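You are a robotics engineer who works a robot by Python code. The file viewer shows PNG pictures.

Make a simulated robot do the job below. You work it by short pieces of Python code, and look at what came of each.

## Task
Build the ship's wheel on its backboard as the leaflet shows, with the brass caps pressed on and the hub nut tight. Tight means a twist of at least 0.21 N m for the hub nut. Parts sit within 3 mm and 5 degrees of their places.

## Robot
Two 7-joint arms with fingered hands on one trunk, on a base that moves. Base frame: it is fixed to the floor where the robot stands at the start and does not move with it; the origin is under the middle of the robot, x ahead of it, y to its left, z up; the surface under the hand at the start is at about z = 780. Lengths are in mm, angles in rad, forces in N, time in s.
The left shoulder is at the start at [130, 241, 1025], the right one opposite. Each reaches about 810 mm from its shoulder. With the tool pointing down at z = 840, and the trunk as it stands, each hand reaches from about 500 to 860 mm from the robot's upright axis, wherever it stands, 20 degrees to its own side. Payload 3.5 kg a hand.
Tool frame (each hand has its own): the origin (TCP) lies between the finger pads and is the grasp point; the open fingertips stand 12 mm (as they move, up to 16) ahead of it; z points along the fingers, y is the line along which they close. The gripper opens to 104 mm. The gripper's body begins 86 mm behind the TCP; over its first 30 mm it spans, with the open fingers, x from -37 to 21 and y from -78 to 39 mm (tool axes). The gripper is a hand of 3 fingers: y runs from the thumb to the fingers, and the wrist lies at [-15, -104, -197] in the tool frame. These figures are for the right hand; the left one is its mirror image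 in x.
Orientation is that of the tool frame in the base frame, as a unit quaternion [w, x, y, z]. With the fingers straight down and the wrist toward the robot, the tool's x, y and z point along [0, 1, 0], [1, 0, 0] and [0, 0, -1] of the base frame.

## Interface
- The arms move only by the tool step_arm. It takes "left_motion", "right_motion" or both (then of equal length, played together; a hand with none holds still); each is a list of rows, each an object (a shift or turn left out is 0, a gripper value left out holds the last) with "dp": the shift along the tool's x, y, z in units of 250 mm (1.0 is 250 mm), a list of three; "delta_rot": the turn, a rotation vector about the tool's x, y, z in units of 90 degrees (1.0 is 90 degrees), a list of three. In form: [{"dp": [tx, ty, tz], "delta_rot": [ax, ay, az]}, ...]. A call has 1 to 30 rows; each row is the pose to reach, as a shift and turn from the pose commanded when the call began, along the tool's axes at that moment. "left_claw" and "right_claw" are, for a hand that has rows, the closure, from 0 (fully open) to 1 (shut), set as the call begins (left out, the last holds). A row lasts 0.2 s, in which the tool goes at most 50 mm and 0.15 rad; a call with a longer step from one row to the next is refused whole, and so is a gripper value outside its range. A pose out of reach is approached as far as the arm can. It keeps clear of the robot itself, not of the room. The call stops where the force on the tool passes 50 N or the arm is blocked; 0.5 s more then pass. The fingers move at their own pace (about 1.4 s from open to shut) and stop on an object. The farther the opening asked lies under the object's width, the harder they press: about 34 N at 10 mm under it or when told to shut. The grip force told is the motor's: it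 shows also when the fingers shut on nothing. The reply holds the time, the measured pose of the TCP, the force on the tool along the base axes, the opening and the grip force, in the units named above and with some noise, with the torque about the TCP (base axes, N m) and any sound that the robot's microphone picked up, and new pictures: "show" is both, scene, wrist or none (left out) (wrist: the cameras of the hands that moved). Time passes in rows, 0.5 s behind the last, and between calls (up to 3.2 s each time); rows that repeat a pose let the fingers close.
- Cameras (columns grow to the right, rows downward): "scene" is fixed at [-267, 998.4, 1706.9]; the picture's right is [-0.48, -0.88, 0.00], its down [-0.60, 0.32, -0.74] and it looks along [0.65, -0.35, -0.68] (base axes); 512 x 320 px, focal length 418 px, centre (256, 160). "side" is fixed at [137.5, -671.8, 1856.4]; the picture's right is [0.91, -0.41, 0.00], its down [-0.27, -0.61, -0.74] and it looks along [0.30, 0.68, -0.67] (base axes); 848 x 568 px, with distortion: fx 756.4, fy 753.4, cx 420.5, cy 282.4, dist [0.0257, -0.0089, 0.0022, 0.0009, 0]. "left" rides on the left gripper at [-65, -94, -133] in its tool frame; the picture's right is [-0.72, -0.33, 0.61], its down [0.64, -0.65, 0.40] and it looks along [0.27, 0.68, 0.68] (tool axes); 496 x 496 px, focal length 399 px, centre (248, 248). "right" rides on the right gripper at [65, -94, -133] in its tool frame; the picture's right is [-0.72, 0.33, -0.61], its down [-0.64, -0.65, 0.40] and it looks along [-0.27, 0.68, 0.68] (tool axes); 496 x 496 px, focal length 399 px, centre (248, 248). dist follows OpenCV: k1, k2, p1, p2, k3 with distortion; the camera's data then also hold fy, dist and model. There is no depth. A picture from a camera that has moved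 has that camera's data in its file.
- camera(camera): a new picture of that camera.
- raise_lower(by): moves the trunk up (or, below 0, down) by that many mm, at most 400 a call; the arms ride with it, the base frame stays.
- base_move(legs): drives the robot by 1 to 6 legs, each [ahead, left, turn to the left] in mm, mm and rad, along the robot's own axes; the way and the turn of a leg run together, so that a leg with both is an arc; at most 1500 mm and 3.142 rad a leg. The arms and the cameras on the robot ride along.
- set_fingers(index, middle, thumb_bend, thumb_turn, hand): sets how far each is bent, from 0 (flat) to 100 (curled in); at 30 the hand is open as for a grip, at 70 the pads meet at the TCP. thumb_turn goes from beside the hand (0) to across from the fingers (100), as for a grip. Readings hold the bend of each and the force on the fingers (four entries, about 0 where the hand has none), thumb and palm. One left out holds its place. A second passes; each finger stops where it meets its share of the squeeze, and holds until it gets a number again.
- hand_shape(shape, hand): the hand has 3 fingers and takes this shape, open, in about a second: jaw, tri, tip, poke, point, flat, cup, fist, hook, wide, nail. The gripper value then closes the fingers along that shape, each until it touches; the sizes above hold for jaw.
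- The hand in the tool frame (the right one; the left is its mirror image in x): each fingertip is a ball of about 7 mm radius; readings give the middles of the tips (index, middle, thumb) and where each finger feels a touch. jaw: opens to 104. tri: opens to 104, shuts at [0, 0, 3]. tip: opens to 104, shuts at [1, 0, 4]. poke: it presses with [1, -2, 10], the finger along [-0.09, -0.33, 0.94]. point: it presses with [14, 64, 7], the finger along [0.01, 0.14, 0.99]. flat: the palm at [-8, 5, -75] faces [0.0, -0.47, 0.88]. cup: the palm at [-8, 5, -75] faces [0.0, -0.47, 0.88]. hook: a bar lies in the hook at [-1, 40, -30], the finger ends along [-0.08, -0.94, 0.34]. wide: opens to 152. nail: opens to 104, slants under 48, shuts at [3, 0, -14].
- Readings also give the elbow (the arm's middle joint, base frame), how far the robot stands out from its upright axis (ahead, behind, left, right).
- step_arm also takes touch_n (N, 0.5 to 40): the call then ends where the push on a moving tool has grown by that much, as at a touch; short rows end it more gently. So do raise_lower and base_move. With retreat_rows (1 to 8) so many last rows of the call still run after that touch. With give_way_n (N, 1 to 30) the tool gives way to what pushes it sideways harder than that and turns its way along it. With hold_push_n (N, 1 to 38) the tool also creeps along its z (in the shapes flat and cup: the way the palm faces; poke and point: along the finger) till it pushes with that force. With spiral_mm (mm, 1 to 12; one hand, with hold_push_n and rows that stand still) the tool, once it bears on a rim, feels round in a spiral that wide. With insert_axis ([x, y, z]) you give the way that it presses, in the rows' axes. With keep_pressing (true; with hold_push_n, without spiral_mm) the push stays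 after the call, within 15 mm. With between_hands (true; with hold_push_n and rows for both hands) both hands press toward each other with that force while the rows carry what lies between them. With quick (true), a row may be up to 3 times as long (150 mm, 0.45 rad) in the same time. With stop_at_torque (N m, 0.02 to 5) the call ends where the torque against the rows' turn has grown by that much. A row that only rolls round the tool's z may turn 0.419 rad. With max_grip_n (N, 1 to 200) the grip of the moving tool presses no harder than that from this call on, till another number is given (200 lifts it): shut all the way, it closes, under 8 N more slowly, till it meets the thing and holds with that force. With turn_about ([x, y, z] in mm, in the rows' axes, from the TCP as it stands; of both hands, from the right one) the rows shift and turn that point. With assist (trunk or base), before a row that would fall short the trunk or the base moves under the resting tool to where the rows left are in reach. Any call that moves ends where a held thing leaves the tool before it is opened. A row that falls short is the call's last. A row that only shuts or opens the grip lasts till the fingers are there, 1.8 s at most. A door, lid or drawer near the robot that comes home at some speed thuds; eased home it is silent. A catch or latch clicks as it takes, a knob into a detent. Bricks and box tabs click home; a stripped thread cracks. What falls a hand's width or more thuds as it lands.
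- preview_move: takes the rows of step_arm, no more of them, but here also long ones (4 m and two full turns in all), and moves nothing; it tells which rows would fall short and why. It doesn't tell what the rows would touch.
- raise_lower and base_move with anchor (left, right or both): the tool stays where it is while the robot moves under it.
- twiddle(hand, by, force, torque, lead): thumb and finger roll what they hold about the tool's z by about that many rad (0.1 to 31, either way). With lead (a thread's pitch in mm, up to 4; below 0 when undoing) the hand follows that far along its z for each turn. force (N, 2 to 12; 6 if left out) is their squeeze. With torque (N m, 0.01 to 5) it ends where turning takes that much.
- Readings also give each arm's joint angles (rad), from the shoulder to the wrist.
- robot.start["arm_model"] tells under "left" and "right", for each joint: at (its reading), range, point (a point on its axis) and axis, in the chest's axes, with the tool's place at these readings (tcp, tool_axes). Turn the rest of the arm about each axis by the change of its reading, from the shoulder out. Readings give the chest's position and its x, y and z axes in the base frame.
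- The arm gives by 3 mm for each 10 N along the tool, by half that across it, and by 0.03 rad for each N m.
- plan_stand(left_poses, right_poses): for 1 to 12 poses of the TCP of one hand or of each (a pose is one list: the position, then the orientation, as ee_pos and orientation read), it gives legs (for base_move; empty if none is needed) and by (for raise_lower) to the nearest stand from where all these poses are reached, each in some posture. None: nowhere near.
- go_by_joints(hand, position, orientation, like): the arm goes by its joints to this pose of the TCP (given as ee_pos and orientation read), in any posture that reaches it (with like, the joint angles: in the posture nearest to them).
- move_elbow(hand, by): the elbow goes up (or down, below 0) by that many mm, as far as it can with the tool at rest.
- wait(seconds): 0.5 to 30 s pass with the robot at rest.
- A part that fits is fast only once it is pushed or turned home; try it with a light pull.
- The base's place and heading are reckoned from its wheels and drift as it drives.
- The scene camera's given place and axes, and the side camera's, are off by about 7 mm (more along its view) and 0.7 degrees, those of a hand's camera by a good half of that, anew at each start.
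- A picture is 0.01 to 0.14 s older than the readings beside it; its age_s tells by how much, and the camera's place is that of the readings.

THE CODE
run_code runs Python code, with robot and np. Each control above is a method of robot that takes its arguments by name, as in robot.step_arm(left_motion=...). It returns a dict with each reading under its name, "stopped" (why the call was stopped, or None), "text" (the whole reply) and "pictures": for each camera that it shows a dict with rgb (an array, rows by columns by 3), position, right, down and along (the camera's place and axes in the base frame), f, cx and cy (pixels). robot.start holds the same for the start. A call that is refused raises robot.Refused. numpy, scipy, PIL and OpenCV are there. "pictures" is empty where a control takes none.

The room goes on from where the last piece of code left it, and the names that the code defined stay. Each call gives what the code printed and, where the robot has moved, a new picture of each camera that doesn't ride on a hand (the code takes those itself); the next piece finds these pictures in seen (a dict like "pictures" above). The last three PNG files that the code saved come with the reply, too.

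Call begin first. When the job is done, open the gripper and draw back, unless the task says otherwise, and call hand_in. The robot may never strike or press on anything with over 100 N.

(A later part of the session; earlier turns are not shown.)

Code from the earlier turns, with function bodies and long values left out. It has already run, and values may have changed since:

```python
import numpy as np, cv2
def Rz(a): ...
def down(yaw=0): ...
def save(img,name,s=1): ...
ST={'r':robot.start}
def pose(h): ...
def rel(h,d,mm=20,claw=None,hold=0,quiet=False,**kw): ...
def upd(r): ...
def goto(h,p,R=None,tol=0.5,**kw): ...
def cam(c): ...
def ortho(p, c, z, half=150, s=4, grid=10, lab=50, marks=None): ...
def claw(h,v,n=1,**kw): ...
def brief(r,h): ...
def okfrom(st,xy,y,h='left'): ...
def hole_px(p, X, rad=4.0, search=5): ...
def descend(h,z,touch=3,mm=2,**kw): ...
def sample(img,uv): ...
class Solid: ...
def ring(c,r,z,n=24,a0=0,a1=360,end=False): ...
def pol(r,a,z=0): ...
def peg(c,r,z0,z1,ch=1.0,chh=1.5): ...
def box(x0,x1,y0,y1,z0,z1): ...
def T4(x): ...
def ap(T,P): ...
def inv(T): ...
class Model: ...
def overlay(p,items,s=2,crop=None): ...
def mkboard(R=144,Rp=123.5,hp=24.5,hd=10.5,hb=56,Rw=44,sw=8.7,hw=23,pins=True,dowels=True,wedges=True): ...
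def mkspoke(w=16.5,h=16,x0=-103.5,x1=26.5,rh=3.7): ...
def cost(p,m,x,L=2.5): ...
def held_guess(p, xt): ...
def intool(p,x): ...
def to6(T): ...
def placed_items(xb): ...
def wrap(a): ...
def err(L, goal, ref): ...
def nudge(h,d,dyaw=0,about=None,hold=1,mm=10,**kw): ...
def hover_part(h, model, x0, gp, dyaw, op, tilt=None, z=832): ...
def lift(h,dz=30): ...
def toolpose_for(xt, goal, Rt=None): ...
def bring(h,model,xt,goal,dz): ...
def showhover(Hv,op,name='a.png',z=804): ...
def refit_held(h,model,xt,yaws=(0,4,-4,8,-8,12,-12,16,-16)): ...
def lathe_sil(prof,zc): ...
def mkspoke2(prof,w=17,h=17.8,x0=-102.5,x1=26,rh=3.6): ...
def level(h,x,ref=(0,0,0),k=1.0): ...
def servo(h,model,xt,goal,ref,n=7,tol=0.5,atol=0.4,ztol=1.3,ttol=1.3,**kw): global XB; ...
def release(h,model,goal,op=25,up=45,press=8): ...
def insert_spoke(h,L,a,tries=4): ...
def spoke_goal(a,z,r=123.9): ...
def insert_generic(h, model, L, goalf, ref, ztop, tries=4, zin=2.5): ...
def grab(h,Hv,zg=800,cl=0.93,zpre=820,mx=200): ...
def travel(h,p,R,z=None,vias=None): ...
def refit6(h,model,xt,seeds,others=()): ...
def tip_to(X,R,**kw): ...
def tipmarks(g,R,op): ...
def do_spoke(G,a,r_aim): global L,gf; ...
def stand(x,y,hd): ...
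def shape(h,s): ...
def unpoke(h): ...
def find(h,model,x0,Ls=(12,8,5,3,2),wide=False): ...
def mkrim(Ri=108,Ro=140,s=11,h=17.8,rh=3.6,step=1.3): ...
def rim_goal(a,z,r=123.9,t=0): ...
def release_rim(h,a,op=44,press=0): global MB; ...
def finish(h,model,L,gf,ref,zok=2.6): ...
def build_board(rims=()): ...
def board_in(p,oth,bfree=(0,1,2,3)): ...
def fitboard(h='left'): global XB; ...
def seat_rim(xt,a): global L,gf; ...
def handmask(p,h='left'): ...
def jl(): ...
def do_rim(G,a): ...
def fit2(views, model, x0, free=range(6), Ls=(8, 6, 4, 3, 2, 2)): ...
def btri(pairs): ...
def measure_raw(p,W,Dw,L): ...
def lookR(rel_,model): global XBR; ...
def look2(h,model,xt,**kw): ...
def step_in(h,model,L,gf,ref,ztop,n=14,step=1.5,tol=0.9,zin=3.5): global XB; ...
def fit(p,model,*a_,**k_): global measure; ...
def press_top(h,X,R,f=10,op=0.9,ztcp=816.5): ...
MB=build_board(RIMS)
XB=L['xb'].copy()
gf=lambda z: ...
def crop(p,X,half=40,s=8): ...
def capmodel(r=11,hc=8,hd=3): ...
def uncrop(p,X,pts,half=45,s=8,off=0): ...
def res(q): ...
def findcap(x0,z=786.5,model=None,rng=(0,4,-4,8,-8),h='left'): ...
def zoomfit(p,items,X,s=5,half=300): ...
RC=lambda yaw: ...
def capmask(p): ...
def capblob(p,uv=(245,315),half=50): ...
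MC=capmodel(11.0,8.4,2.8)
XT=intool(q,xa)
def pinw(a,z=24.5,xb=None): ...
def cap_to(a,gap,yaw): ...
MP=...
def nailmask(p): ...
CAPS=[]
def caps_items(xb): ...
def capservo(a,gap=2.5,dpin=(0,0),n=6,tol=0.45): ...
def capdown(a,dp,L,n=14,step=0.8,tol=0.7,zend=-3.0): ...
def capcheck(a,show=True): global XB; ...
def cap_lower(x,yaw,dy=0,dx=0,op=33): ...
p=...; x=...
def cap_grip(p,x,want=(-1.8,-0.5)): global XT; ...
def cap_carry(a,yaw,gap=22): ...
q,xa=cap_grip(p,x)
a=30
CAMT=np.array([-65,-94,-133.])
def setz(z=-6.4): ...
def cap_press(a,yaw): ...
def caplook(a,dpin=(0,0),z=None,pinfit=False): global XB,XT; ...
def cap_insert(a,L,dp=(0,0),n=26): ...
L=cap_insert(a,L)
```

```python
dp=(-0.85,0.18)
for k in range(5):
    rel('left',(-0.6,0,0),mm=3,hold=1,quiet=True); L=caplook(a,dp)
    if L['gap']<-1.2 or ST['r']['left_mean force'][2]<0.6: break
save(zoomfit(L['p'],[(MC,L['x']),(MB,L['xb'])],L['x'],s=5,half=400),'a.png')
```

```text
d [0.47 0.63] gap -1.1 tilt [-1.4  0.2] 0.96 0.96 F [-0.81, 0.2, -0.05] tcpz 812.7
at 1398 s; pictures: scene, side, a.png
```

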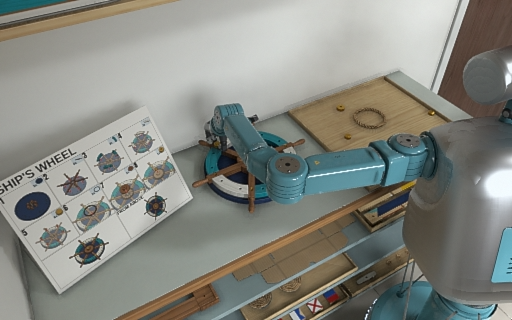

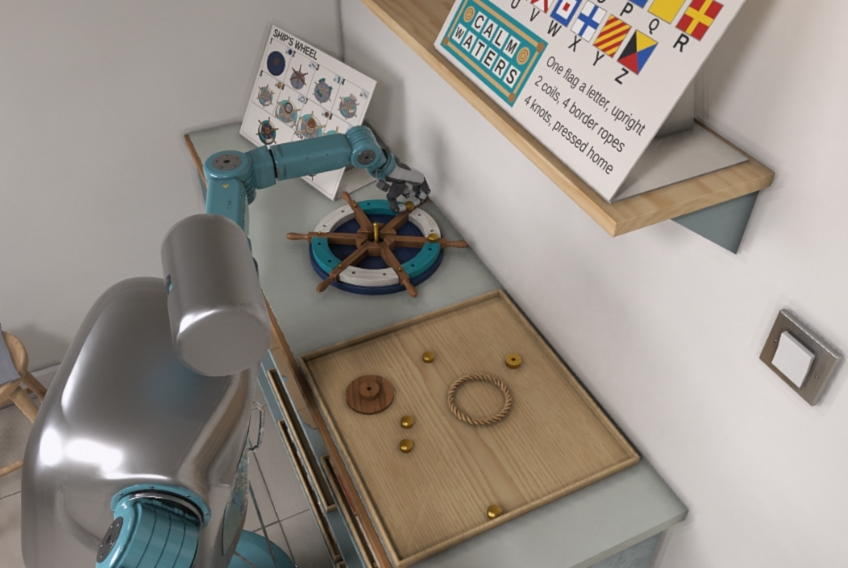

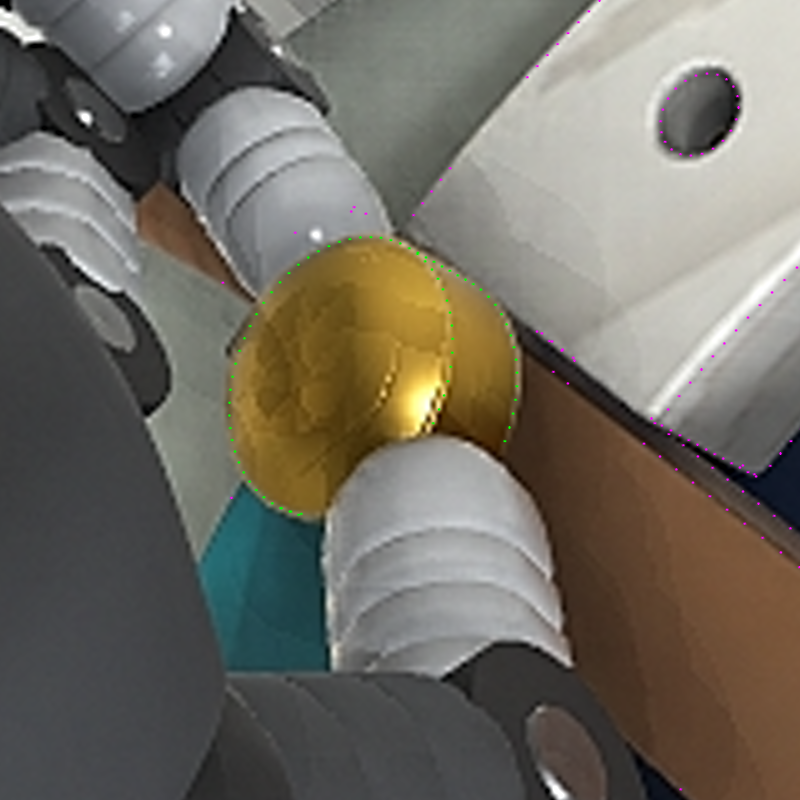

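```python
def cap_insert(a,L,dp=(0,0),n=28,eng=False):
    if L['gap']>8: rel('left',np.r_[L['d'],7-L['gap']],mm=4,hold=1,quiet=True); L=caplook(a,dp)
    nb=0
    for k in range(n):
        e=np.hypot(*L['d']); F=np.array(ST['r']['left_mean force']); fl=np.hypot(*F[:2])
        if L['i1']['good']<0.4 or L['i2']['good']<0.5 or np.abs(L['tilt']).max()>9: print('odd'); L['ok']=False; return L
        if (F[2]>1.8 and L['gap']<-3) or L['gap']<-6.5: L['ok']=True; return L
        if L['gap']<-1.8 or (fl>1.0 and L['gap']<0.8): eng=True
        if F[2]>1.3:
            nb+=1
            if nb>4 or fl<0.5: print('blocked'); L['ok']=False; return L
            dxy=F[:2]/fl*0.6; dz=0.4 if F[2]>2.5 else 0; eng=True
        elif eng: dxy=np.clip(F[:2]*0.35,-0.6,0.6); dz=-1.0
        else: dxy=np.clip(L['d']*0.45,-1.0,1.0); dz=-1.2 if L['gap']>4 else (-0.9 if (e<0.9 or L['gap']>2.2) else 0)
        rel('left',np.r_[dxy,dz],mm=3,hold=1,quiet=True); L=caplook(a,dp)
    L['ok']=False; return L
L=cap_insert(a,L,dp,eng=True); print(L['ok'])
if L['ok']: save(cap_press(a,10),'a.png')
else: save(zoomfit(L['p'],[(MC,L['x']),(MB,L['xb'])],L['x'],s=5,half=400),'a.png')
```

```text
d [0.14 0.35] gap -2.6 tilt [-1.   0.8] 0.88 0.86 F [-0.87, -0.16, -0.18] tcpz 811.5 
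  d [1.56 0.69] gap -2.8 tilt [-0.9 -0.4] 0.97 0.92 F [0.37, -0.23, -0.1] tcpz 811.2 
  d [0.69 0.18] gap -4.7 tilt [-0.7 -0.1] 0.84 0.86 F [-0.4, -0.65, -0.13] tcpz 809.4 
  d [1.75 1.6 ] gap -3.2 tilt [0.6 0.5] 0.9 0.89 F [-0.24, 0.0, -0.66] tcpz 810.5 
  d [1.68 1.43] gap -3.5 tilt [0.3 0.7] 0.92 0.88 F [-0.05, 0.51, 1.58] tcpz 810.2 
  d [3.16 2.23] gap -5.2 tilt [4.9 2.6] 0.34 0.9 F [-1.4, -1.09, 0.27] tcpz 808.8 
odd
False
at 1404 s; pictures: scene, side, a.png
```

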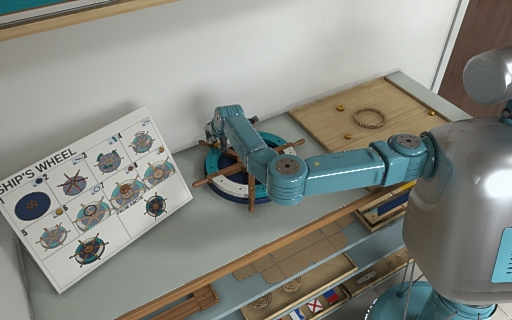

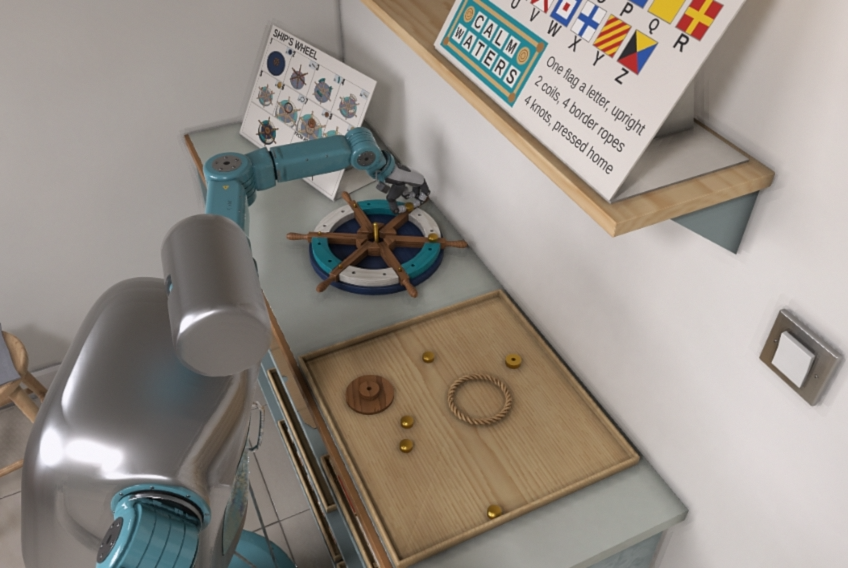

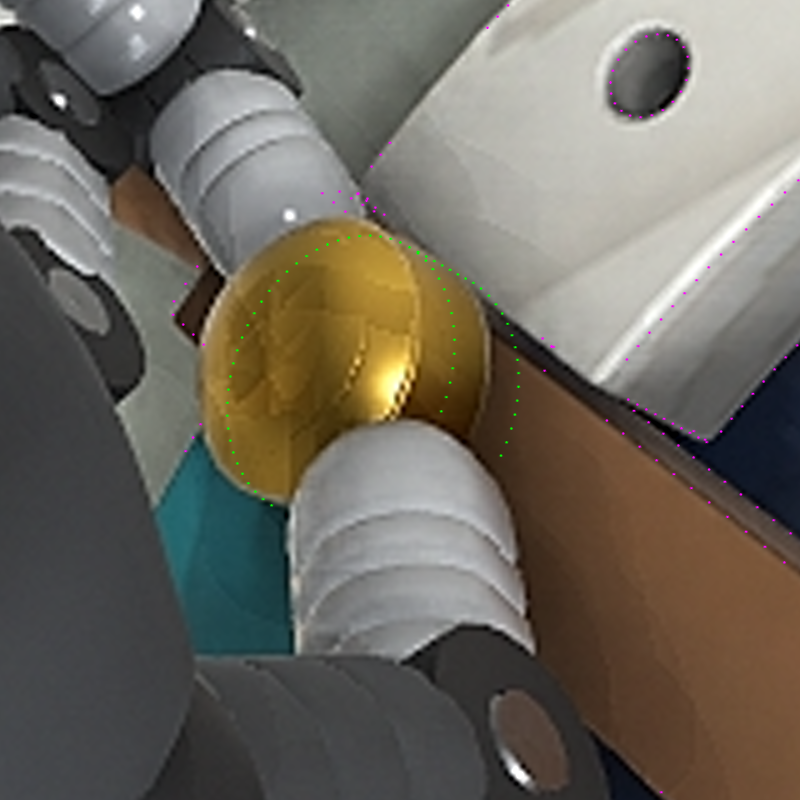

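```python
p=L['p']; print(p['tcp'], p['raw']['position']-p['Rt']@CAMT, q['tcp'], q['raw']['position']-q['Rt']@CAMT)
_cam0=cam
def cam(c):
    p=_cam0(c)
    if c=='left': p['tcp']=p['raw']['position']-p['Rt']@CAMT
    return p
save(cap_press(a,10),'a.png')
```

```text
[678.  629.8 808.8] [677.73 630.64 807.52] [702.7 -90.3 785.5] [702.5  -89.76 783.79]
cap 30 base above spoke 0.3 side off [-0.3  0.3] tilt [-4.2  1.8] {'n': 69, 'good': 0.97, 'rms': 0.41} board [573.76 563.39 795.78   1.82] 0.87
touch 822.2 expected 819.8
[l] t=1415 p=[679.  631.8 820.4] yaw=10.0 z=[0.003, 0.003] F=[-2.2, -0.6, 8.2] T=[-0.01, -0.01, 0.01] op=0.0 g=15.6 elb_z=1010  
[l] t=1417 p=[679.1 631.6 819.9] yaw=10.0 z=[0.006, 0.0] F=[-2.1, 1.6, 13.2] T=[-0.05, -0.02, -0.02] op=0.0 g=15.1 elb_z=1010  ['heard: snap']
[l] t=1418 p=[680.6 631.3 820.5] yaw=10.0 z=[0.007, -0.001] F=[-1.8, 1.4, 16.0] T=[-0.08, 0.07, -0.02] op=0.0 g=15.2 elb_z=1010  
cap 30 base above spoke 0.0 side off [-0.4  0.5] tilt [-4.   2.2] {'n': 108, 'good': 0.93, 'rms': 0.43} board [574.18 562.53 797.2    1.95] 0.85
SNAPPED True
at 1424 s; pictures: scene, side, a.png
```

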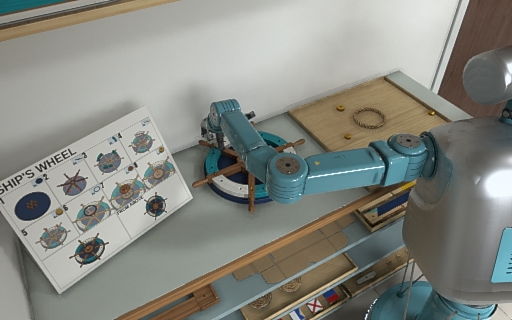

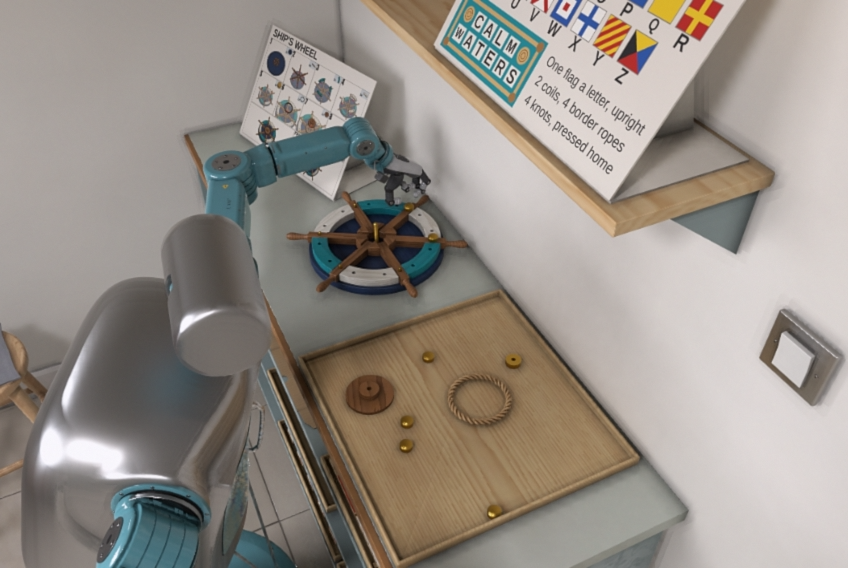

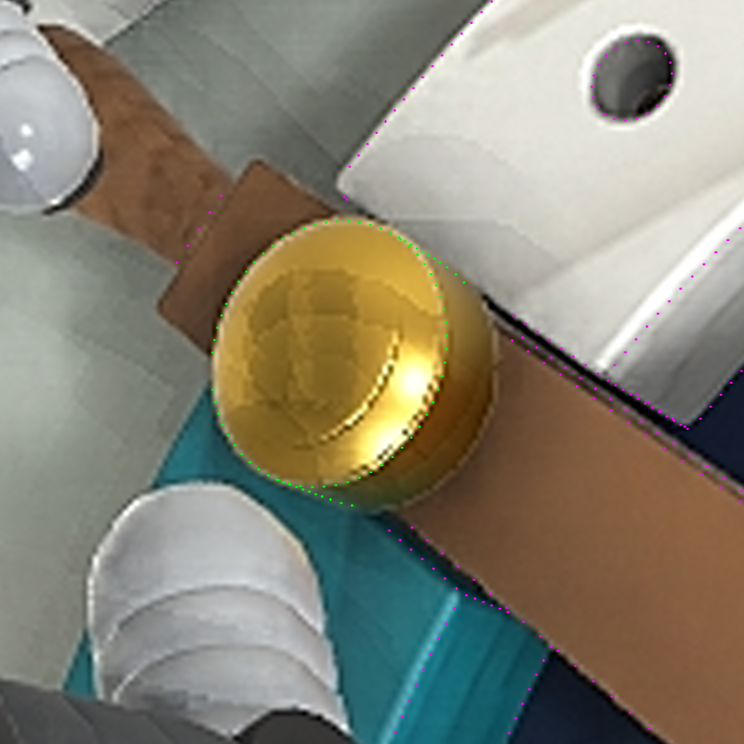

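```python
def cam(c):
    p=_cam0(c)
    if c=='left': p['tcp']=p['raw']['position']-p['Rt']@(CAMT+[0.5,-0.3,1.5])
    return p
rel('left',(0,0,30),mm=10,quiet=True)
travel('left',(490,-110,825),down(-10),z=890); brief(ST['r'],'left'); jl()
p,x,i1=findcap((492,-128)); print(x,i1)
save(np.hstack([ortho(p,x,786.5,(60,60),6),ortho(p,x,801,(60,60),6,marks=[x[:2]])]),'a.png'); save(overlay(p,[(MC,x)],1.5),'b.png')
```

```text
[l] t=1433 p=[ 489.6 -109.9  828.5] yaw=-10.0 z=[0.004, -0.002] F=[-0.6, 0.0, 0.3] T=[0.0, 0.03, 0.0] op=32.4 g=0.0 elb_z=1057  
joint margins [0.87 0.45 0.88 0.84 1.74 0.37 1.12] elbow [487.9, 183.1, 1057.4]
[ 498.54 -130.09  786.5     0.      0.      0.  ] {'n': 110, 'good': 0.92, 'rms': 0.52}
at 1433 s; pictures: scene, side, a.png, b.png
```

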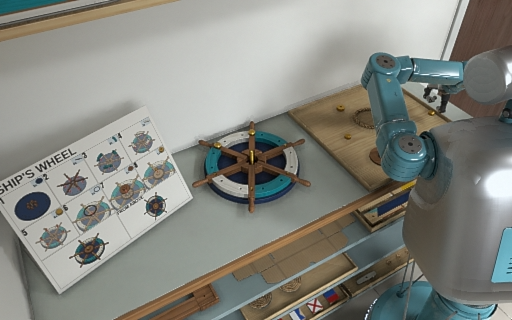

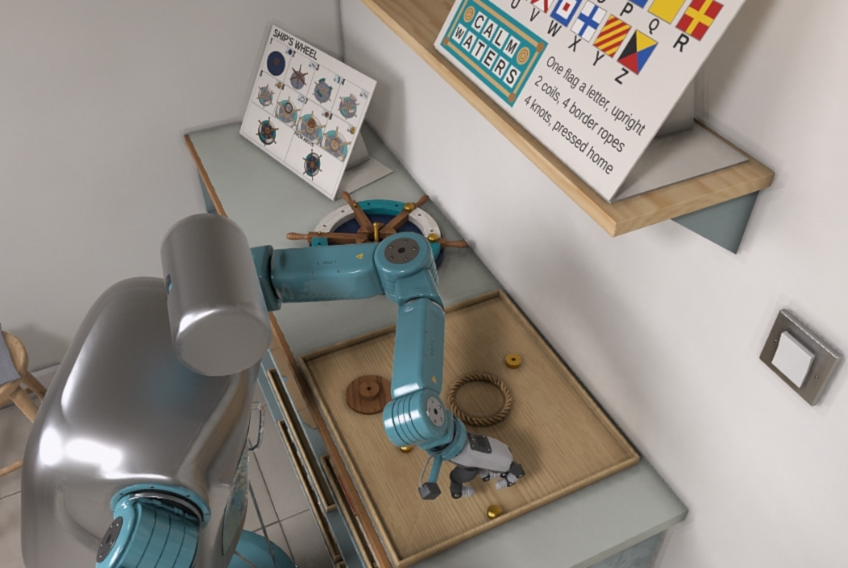

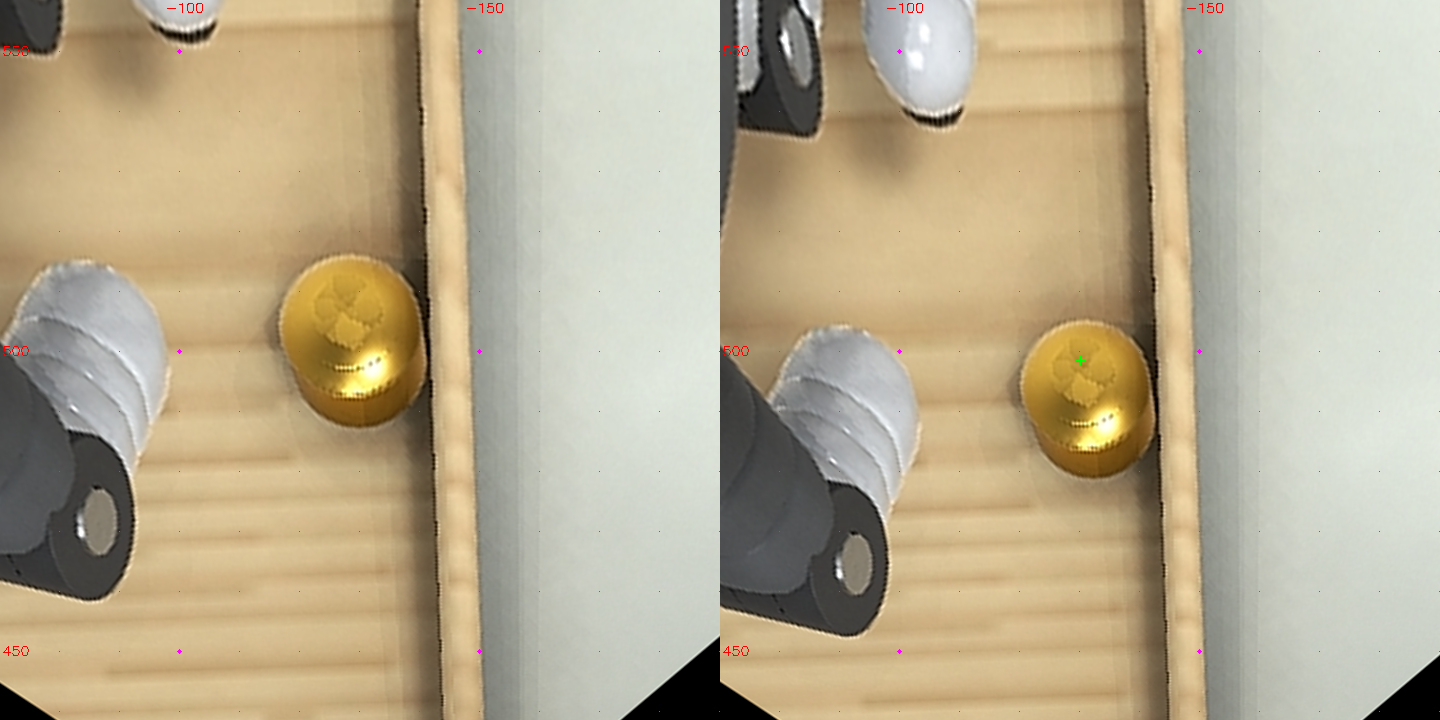

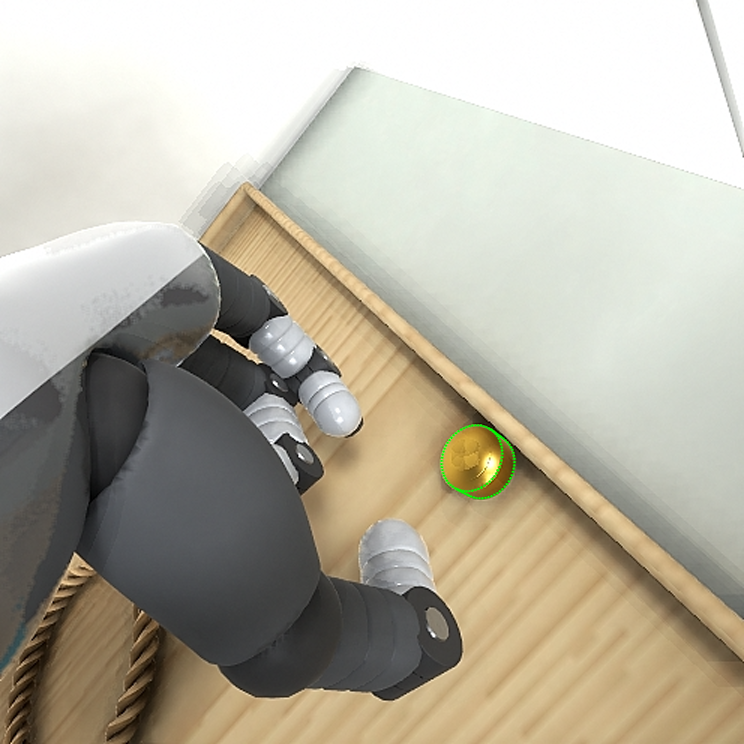

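```python
p,x=cap_lower(x,1.5,dx=-0.5)
save(overlay(p,[(MC,x)],1.5),'b.png')
q,xa=cap_grip(p,x,want=(-2.3,-0.5)); setz()
a=90; L=cap_carry(a,0)
save(np.hstack([zoomfit(q,[(MC,xa)],xa,half=372),overlay(L['p'],[(MC,L['x']),(MB,L['xb'])],1.5)]),'a.png')
```

```text
[ 498.44 -129.28] {'n': 83, 'good': 0.81, 'rms': 0.46}
[l] t=1443 p=[ 498.  -126.2  780.4] yaw=1.8 z=[-0.003, -0.0] F=[-0.2, 0.3, -0.2] T=[0.03, 0.01, 0.01] op=33.1 g=0.1 elb_z=1001 STOP:stopped in row 13 (left hand): the force on the tool changed by as much as was asked; the commanded pose now l 
[0.7, 0.0, 0.0, 0.0, 0.1, 0.0] [[-5.1, 20.2, -5.9], None, None]
[ 498.48 -129.21] {'n': 110, 'good': 0.71, 'rms': 0.44} in tool [-3.05 -0.51 -6.43]
[l] t=1445 p=[ 498.2 -127.3  779.4] yaw=1.8 z=[-0.003, -0.0] F=[-0.2, 0.3, 0.4] T=[-0.05, -0.01, -0.03] op=33.6 g=0.1 elb_z=1002 STOP:stopped in row 4 (left hand): the force on the tool changed by as much as was asked; the commanded pose now li 
[[-5.1, 20.5, -6.7], None, None]
before {'n': 109, 'good': 0.74, 'rms': 0.42} in tool [-2.34 -0.49 -6.67]
[l] t=1448 p=[ 498.2 -127.4  778.9] yaw=1.8 z=[-0.003, -0.0] F=[-0.2, 0.2, 2.3] T=[-0.03, -0.07, 0.0] op=17.6 g=5.4 elb_z=1000  
[9.7, 0.0, 0.0, 0.0, 6.6, 0.1] [[-3.2, 14.8, -14.0], [8.9, -4.1, -56.1], [-2.7, -16.5, -14.9]] [[-2.6, 12.7, -11.8], None, [-2.6, -12.2, -14.7]]
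17.7 [5.6, 0.1, 0.0, 0.0, 5.3, 0.0] [[-1.9, 11.3, -15.1], None, [-2.7, -11.9, -15.7]]
held [-2.54 -0.91 -7.2 ] {'n': 80, 'good': 0.86, 'rms': 0.48} tilt [0.91 2.44] {'n': 78, 'good': 0.9, 'rms': 0.44}
[l] t=1459 p=[570.7 688.  835.8] yaw=0.1 z=[-0.0, 0.003] F=[0.1, -0.2, -0.9] T=[-0.02, 0.01, -0.02] op=17.4 g=5.2 elb_z=959  
joint margins [0.73 0.41 1.03 0.96 1.35 0.78 2.79] elbow [209.2, 618.2, 959.0]
  d [-3.16  1.02] gap 20.4 tilt [-0.9  1.5] 0.89 0.72 F [0.28, 0.14, -0.14] tcpz 835.7 (array([-0.18, -0.72]), {'n': 42, 'good': 0.9, 'rms': 0.24})
at 1460 s; pictures: scene, side, b.png, a.png
```

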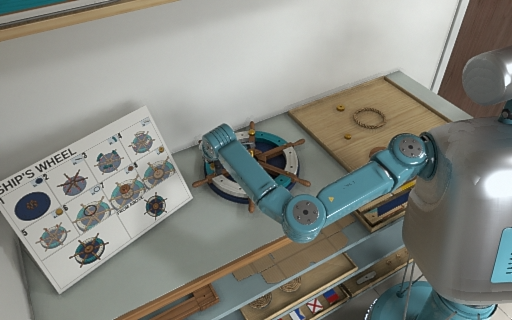

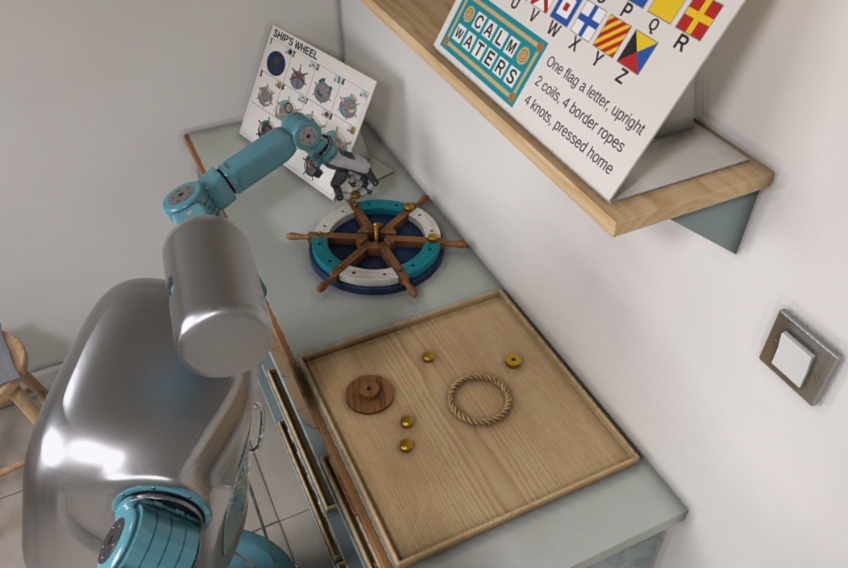

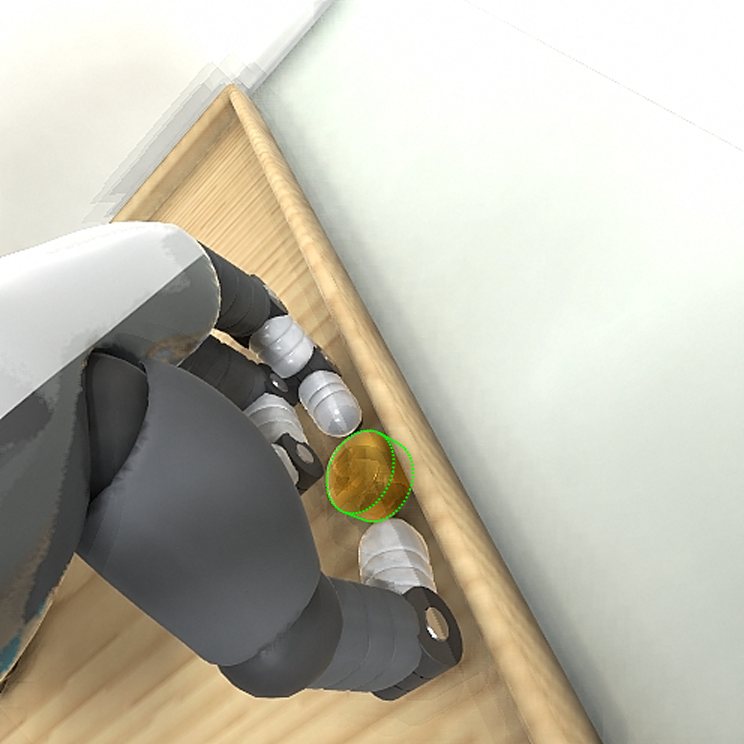

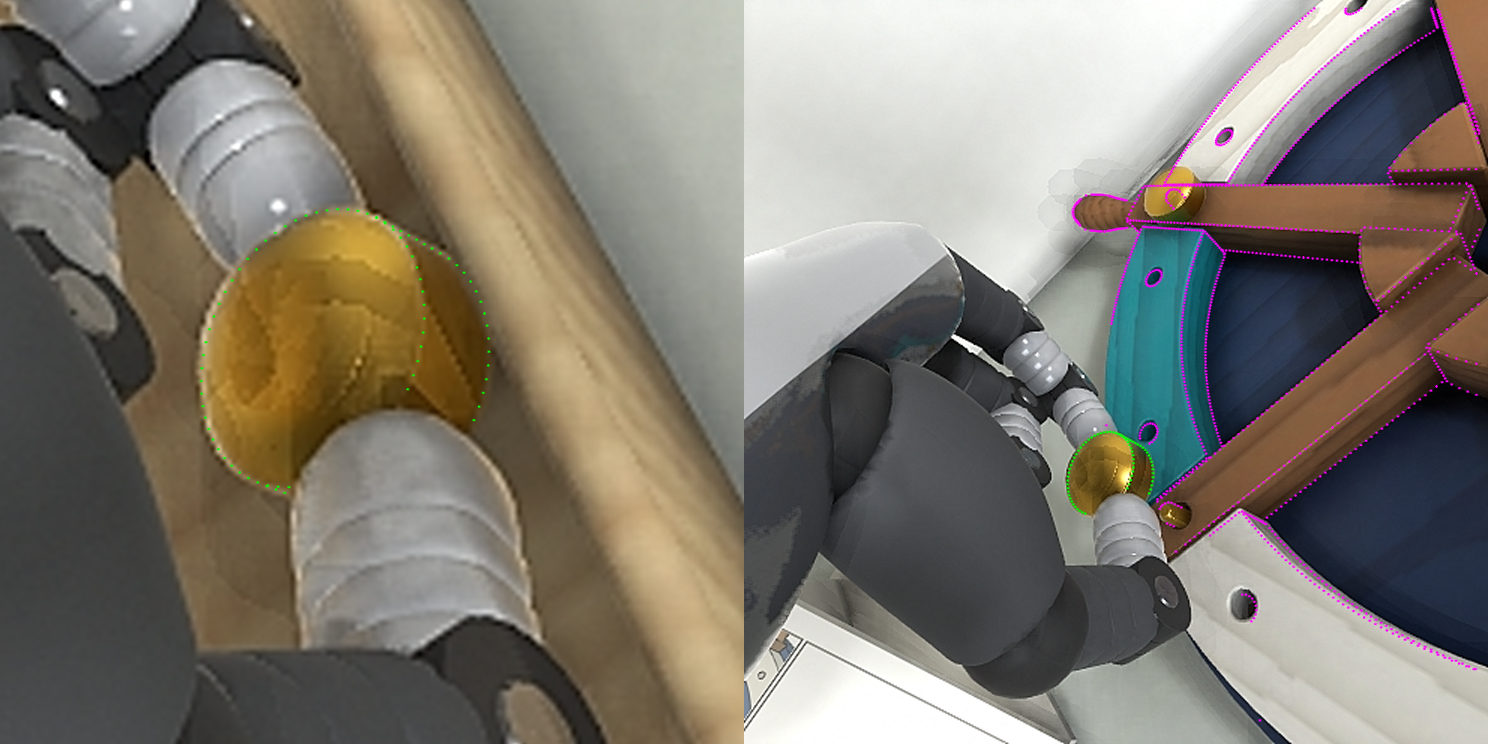

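```python
def cap_finish(a,yaw,L):
    dp=(L['dpin'] if L['ip']['good']>0.7 and np.hypot(*L['dpin'])<1.5 else np.zeros(2))-0.6*(Rz(yaw-XB[3])@[0.82,0.57,0])[:2]
    L=caplook(a,dp); L=cap_insert(a,L,dp); print(L['ok']); L['dp']=dp
    if L['ok']: save(cap_press(a,yaw),'a.png')
    else: save(zoomfit(L['p'],[(MC,L['x']),(MB,L['xb'])],L['x'],s=5,half=400),'a.png')
    return L
L=cap_finish(a,0,L)
```

```text
d [-3.41 -0.33] gap 20.9 tilt [-1.   1.4] 0.92 0.74 F [-0.54, 0.08, -0.41] tcpz 835.7 
  d [0.29 1.14] gap 7.2 tilt [-2.1  1.5] 0.91 0.7 F [-0.14, -0.29, -0.61] tcpz 821.5 
  d [-0.38  0.52] gap 6.0 tilt [0.4 1.9] 0.89 0.76 F [0.07, 0.12, -0.55] tcpz 819.9 
  d [-0.11 -0.22] gap 5.3 tilt [0.6 1.8] 0.87 0.72 F [-0.34, -0.38, -0.63] tcpz 819.2 
  d [-0.63 -0.46] gap 3.7 tilt [-1.8  0.8] 0.92 0.71 F [-0.24, -0.04, -0.55] tcpz 818.0 
  d [-0.89 -0.27] gap 2.2 tilt [-1.8  0.8] 0.91 0.72 F [-0.01, 0.12, -0.6] tcpz 816.8 
  d [-0.36  0.09] gap 2.2 tilt [-2.7  1.2] 0.85 0.69 F [0.43, 0.11, -0.41] tcpz 816.5 
  d [-0.79  0.29] gap 1.9 tilt [-2.4  1.3] 0.86 0.69 F [-0.19, -0.15, -0.24] tcpz 816.5 
  d [ 0.08 -0.16] gap 1.0 tilt [-3.   1.3] 0.82 0.73 F [0.1, -0.17, -0.02] tcpz 815.8 
  d [ 0.19 -0.46] gap 0.4 tilt [-3.   1.2] 0.86 0.73 F [0.15, 0.35, 0.15] tcpz 814.5 
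  d [-0.19 -0.76] gap -0.1 tilt [-0.6  1.8] 0.82 0.72 F [2.15, -0.08, 2.04] tcpz 814.1 
  d [-0.35 -0.57] gap -0.3 tilt [-0.8  3.1] 0.79 0.71 F [1.9, -0.35, 1.97] tcpz 813.5 
  d [-0.39  0.19] gap -0.8 tilt [0.3 4. ] 0.69 0.69 F [0.12, -0.01, -0.06] tcpz 814.5 
  d [-1.12 -0.25] gap -2.0 tilt [-1.6  5.8] 0.66 0.69 F [-0.01, -0.05, -0.44] tcpz 813.8 
  d [-1.62 -0.1 ] gap -2.8 tilt [-2.1  6.6] 0.61 0.76 F [-0.62, 0.29, -0.11] tcpz 812.0 
  d [-1.08  0.85] gap -3.9 tilt [-2.   5.5] 0.62 0.72 F [-0.56, -0.02, 0.02] tcpz 810.2 
  d [-0.71  0.58] gap -4.5 tilt [-1.5  6.1] 0.6 0.73 F [-0.14, 0.13, -0.03] tcpz 810.1 
  d [-0.02  0.17] gap -4.8 tilt [-1.6  5.9] 0.6 0.72 F [-0.14, 0.0, -0.47] tcpz 808.9 
  d [-0.    0.19] gap -5.1 tilt [-2.3  6.1] 0.62 0.72 F [0.09, 0.21, 0.1] tcpz 808.5 
  d [-0.16 -0.32] gap -5.2 tilt [1.5 6.7] 0.57 0.71 F [1.1, 0.81, 2.59] tcpz 807.9 
True
cap 90 base above spoke -0.3 side off [ 0.  -0.1] tilt [-2.9  3. ] {'n': 77, 'good': 0.88, 'rms': 0.4} board [573.99 563.78 796.29   2.26] 0.75
touch 822.3 expected 820.3
[l] t=1494 p=[569.3 690.8 821.9] yaw=-0.5 z=[-0.001, -0.004] F=[-0.7, 1.3, 7.1] T=[-0.05, 0.02, -0.03] op=0.0 g=14.8 elb_z=958  
[l] t=1495 p=[568.8 690.9 821.5] yaw=-0.3 z=[0.004, -0.004] F=[-0.1, 1.5, 11.1] T=[-0.04, 0.02, -0.02] op=0.0 g=14.9 elb_z=958  ['heard: snap']
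[l] t=1497 p=[568.8 690.9 821.2] yaw=-0.3 z=[0.007, -0.004] F=[-2.2, 2.3, 15.5] T=[-0.05, 0.04, 0.0] op=0.0 g=15.2 elb_z=958  
cap 90 base above spoke 0.1 side off [-0.3  0.5] tilt [-3.2  3.4] {'n': 103, 'good': 0.76, 'rms': 0.39} board [574.45 564.51 796.89   2.21] 0.73
SNAPPED True
at 1503 s; pictures: scene, side, a.png
```

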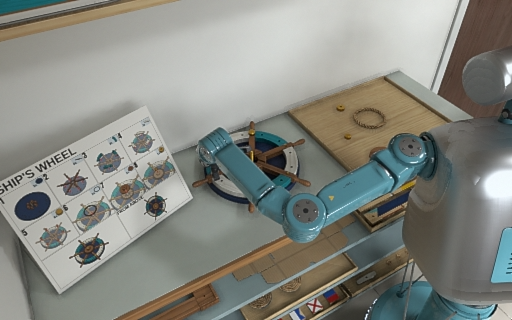

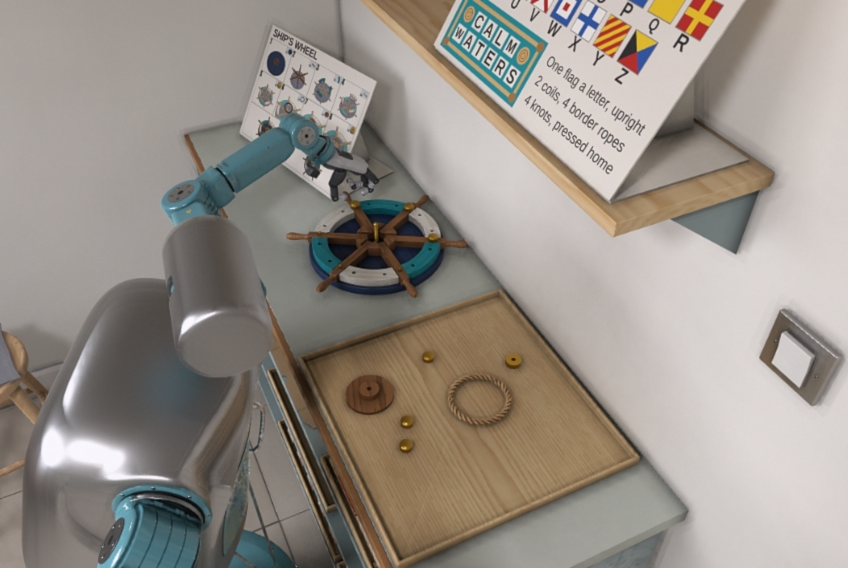

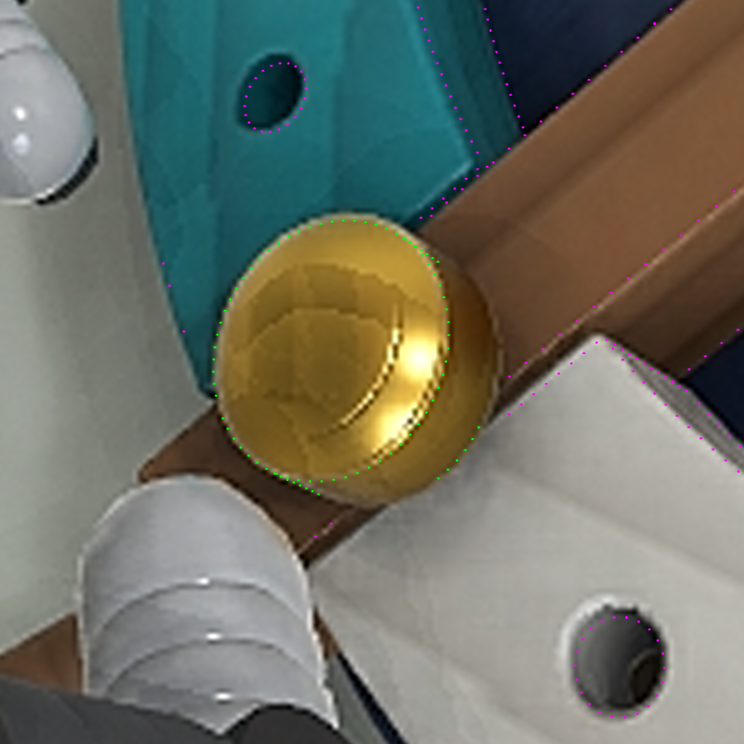

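```python
rel('left',(0,0,40),mm=10,quiet=True)
goto('left',(600,560,925),down(0),mm=30)
stand(-95,50,-10)
travel('left',(540,232,825),down(0),z=890); brief(ST['r'],'left'); jl()
p,x,i1=findcap((541,214)); print(x,i1)
save(overlay(p,[(MC,x)],1.5),'b.png')
```

```text
stand None [-95.0, 52.2, -0.165] [386.2, 590.7, 924.6] [239.3, -469.4, 1050.8]
[l] t=1515 p=[539.7 233.3 825.1] yaw=-0.0 z=[0.004, 0.007] F=[-0.8, 0.4, -1.2] T=[-0.02, 0.01, -0.01] op=33.0 g=0.1 elb_z=993  
joint margins [1.09 1.47 1.14 0.45 1.85 0.6  1.85] elbow [288.1, 483.8, 993.0]
[540.14 210.26 786.5    0.     0.     0.  ] {'n': 110, 'good': 0.97, 'rms': 0.41}
at 1516 s; pictures: scene, side, b.png
```

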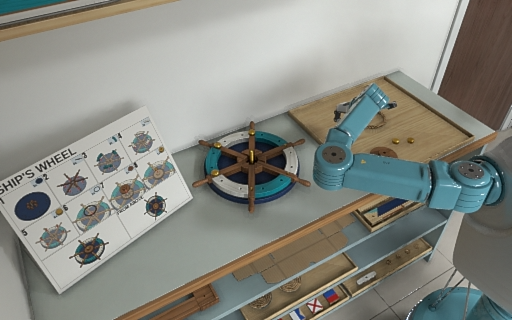

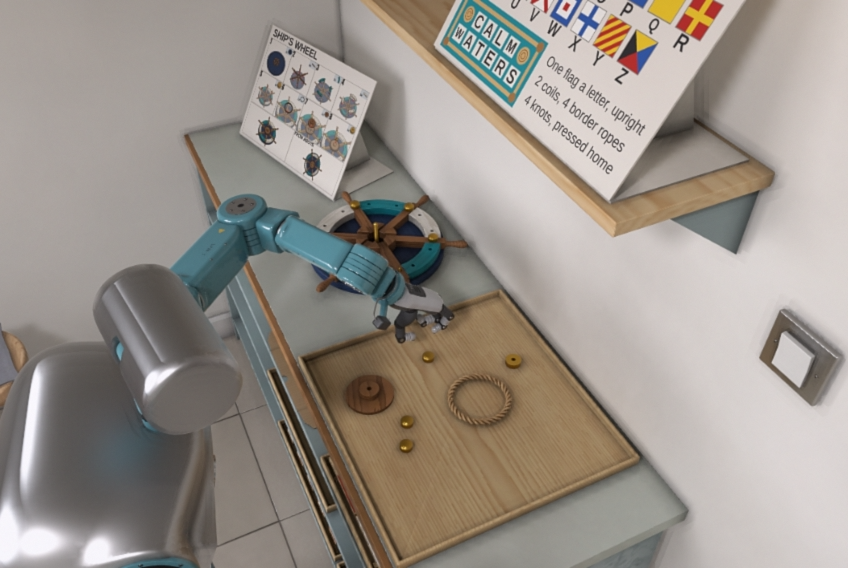

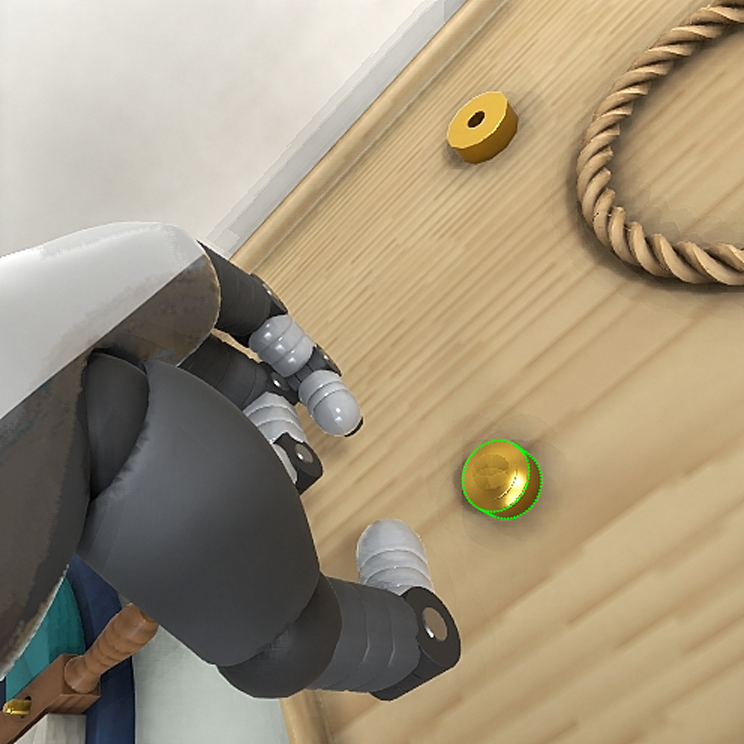

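```python
p,x=cap_lower(x,0,dx=-0.3)
q,xa=cap_grip(p,x,want=(-2.3,-0.5)); setz()
a=270; yaw=55; L=cap_carry(a,yaw)
save(np.hstack([zoomfit(q,[(MC,xa)],xa,half=372),overlay(L['p'],[(MC,L['x']),(MB,L['xb'])],1.5)]),'a.png')
```

```text
[540.93 210.01] {'n': 83, 'good': 0.9, 'rms': 0.33}
[l] t=1526 p=[542.5 210.1 777.1] yaw=-0.1 z=[-0.001, -0.001] F=[-1.0, -0.8, 1.8] T=[0.0, -0.05, -0.03] op=33.0 g=0.0 elb_z=976 STOP:stopped in row 14 (left hand): the force on the tool changed by as much as was asked; the commanded pose now l 
[1.9, 0.0, 0.0, 0.0, 0.0, 0.0] [[-5.2, 19.6, -7.9], None, None]
[539.99 210.12] {'n': 98, 'good': 0.91, 'rms': 0.44} in tool [ 0.09 -2.26 -6.98]
[l] t=1529 p=[540.9 210.7 779.3] yaw=-0.1 z=[-0.003, 0.0] F=[0.0, -0.2, 0.2] T=[0.03, 0.0, 0.02] op=33.6 g=0.0 elb_z=978 STOP:stopped in row 3 (left hand): the force on the tool changed by as much as was asked; the commanded pose now li 
None
before {'n': 102, 'good': 0.89, 'rms': 0.42} in tool [-1.01 -1.16 -6.1 ]
[l] t=1532 p=[541.8 211.9 779.1] yaw=-0.1 z=[0.001, -0.001] F=[-1.1, -0.2, 3.7] T=[0.0, -0.03, 0.0] op=18.6 g=5.1 elb_z=974  
[6.7, 0.0, 0.0, 0.0, 5.6, 0.0] [[-3.5, 15.9, -14.2], [9.2, -4.3, -56.6], [-3.2, -16.8, -15.3]] [[-0.9, 11.6, -10.1], None, [-2.0, -12.0, -14.7]]
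18.1 [4.4, 0.0, 0.0, 0.0, 4.5, 0.1] [[-0.2, 10.4, -12.1], None, [-1.6, -11.2, -14.9]]
held [-1.59 -1.72 -7.2 ] {'n': 76, 'good': 0.92, 'rms': 0.5} tilt [2.37 2.65] {'n': 79, 'good': 0.99, 'rms': 0.4}
[l] t=1542 p=[579.6 441.7 838.6] yaw=55.3 z=[0.005, -0.006] F=[0.0, 0.3, 0.2] T=[-0.02, -0.01, 0.01] op=17.7 g=4.9 elb_z=999  
joint margins [1.08 1.38 1.16 0.86 1.94 0.32 1.49] elbow [266.5, 506.8, 999.1]
  d [-2.   -1.62] gap 25.1 tilt [-1.7  1.1] 0.92 0.74 F [0.26, 0.08, -0.32] tcpz 838.4 (array([ 0.06, -0.14]), {'n': 44, 'good': 0.7, 'rms': 0.27})
at 1542 s; pictures: scene, side, a.png
```

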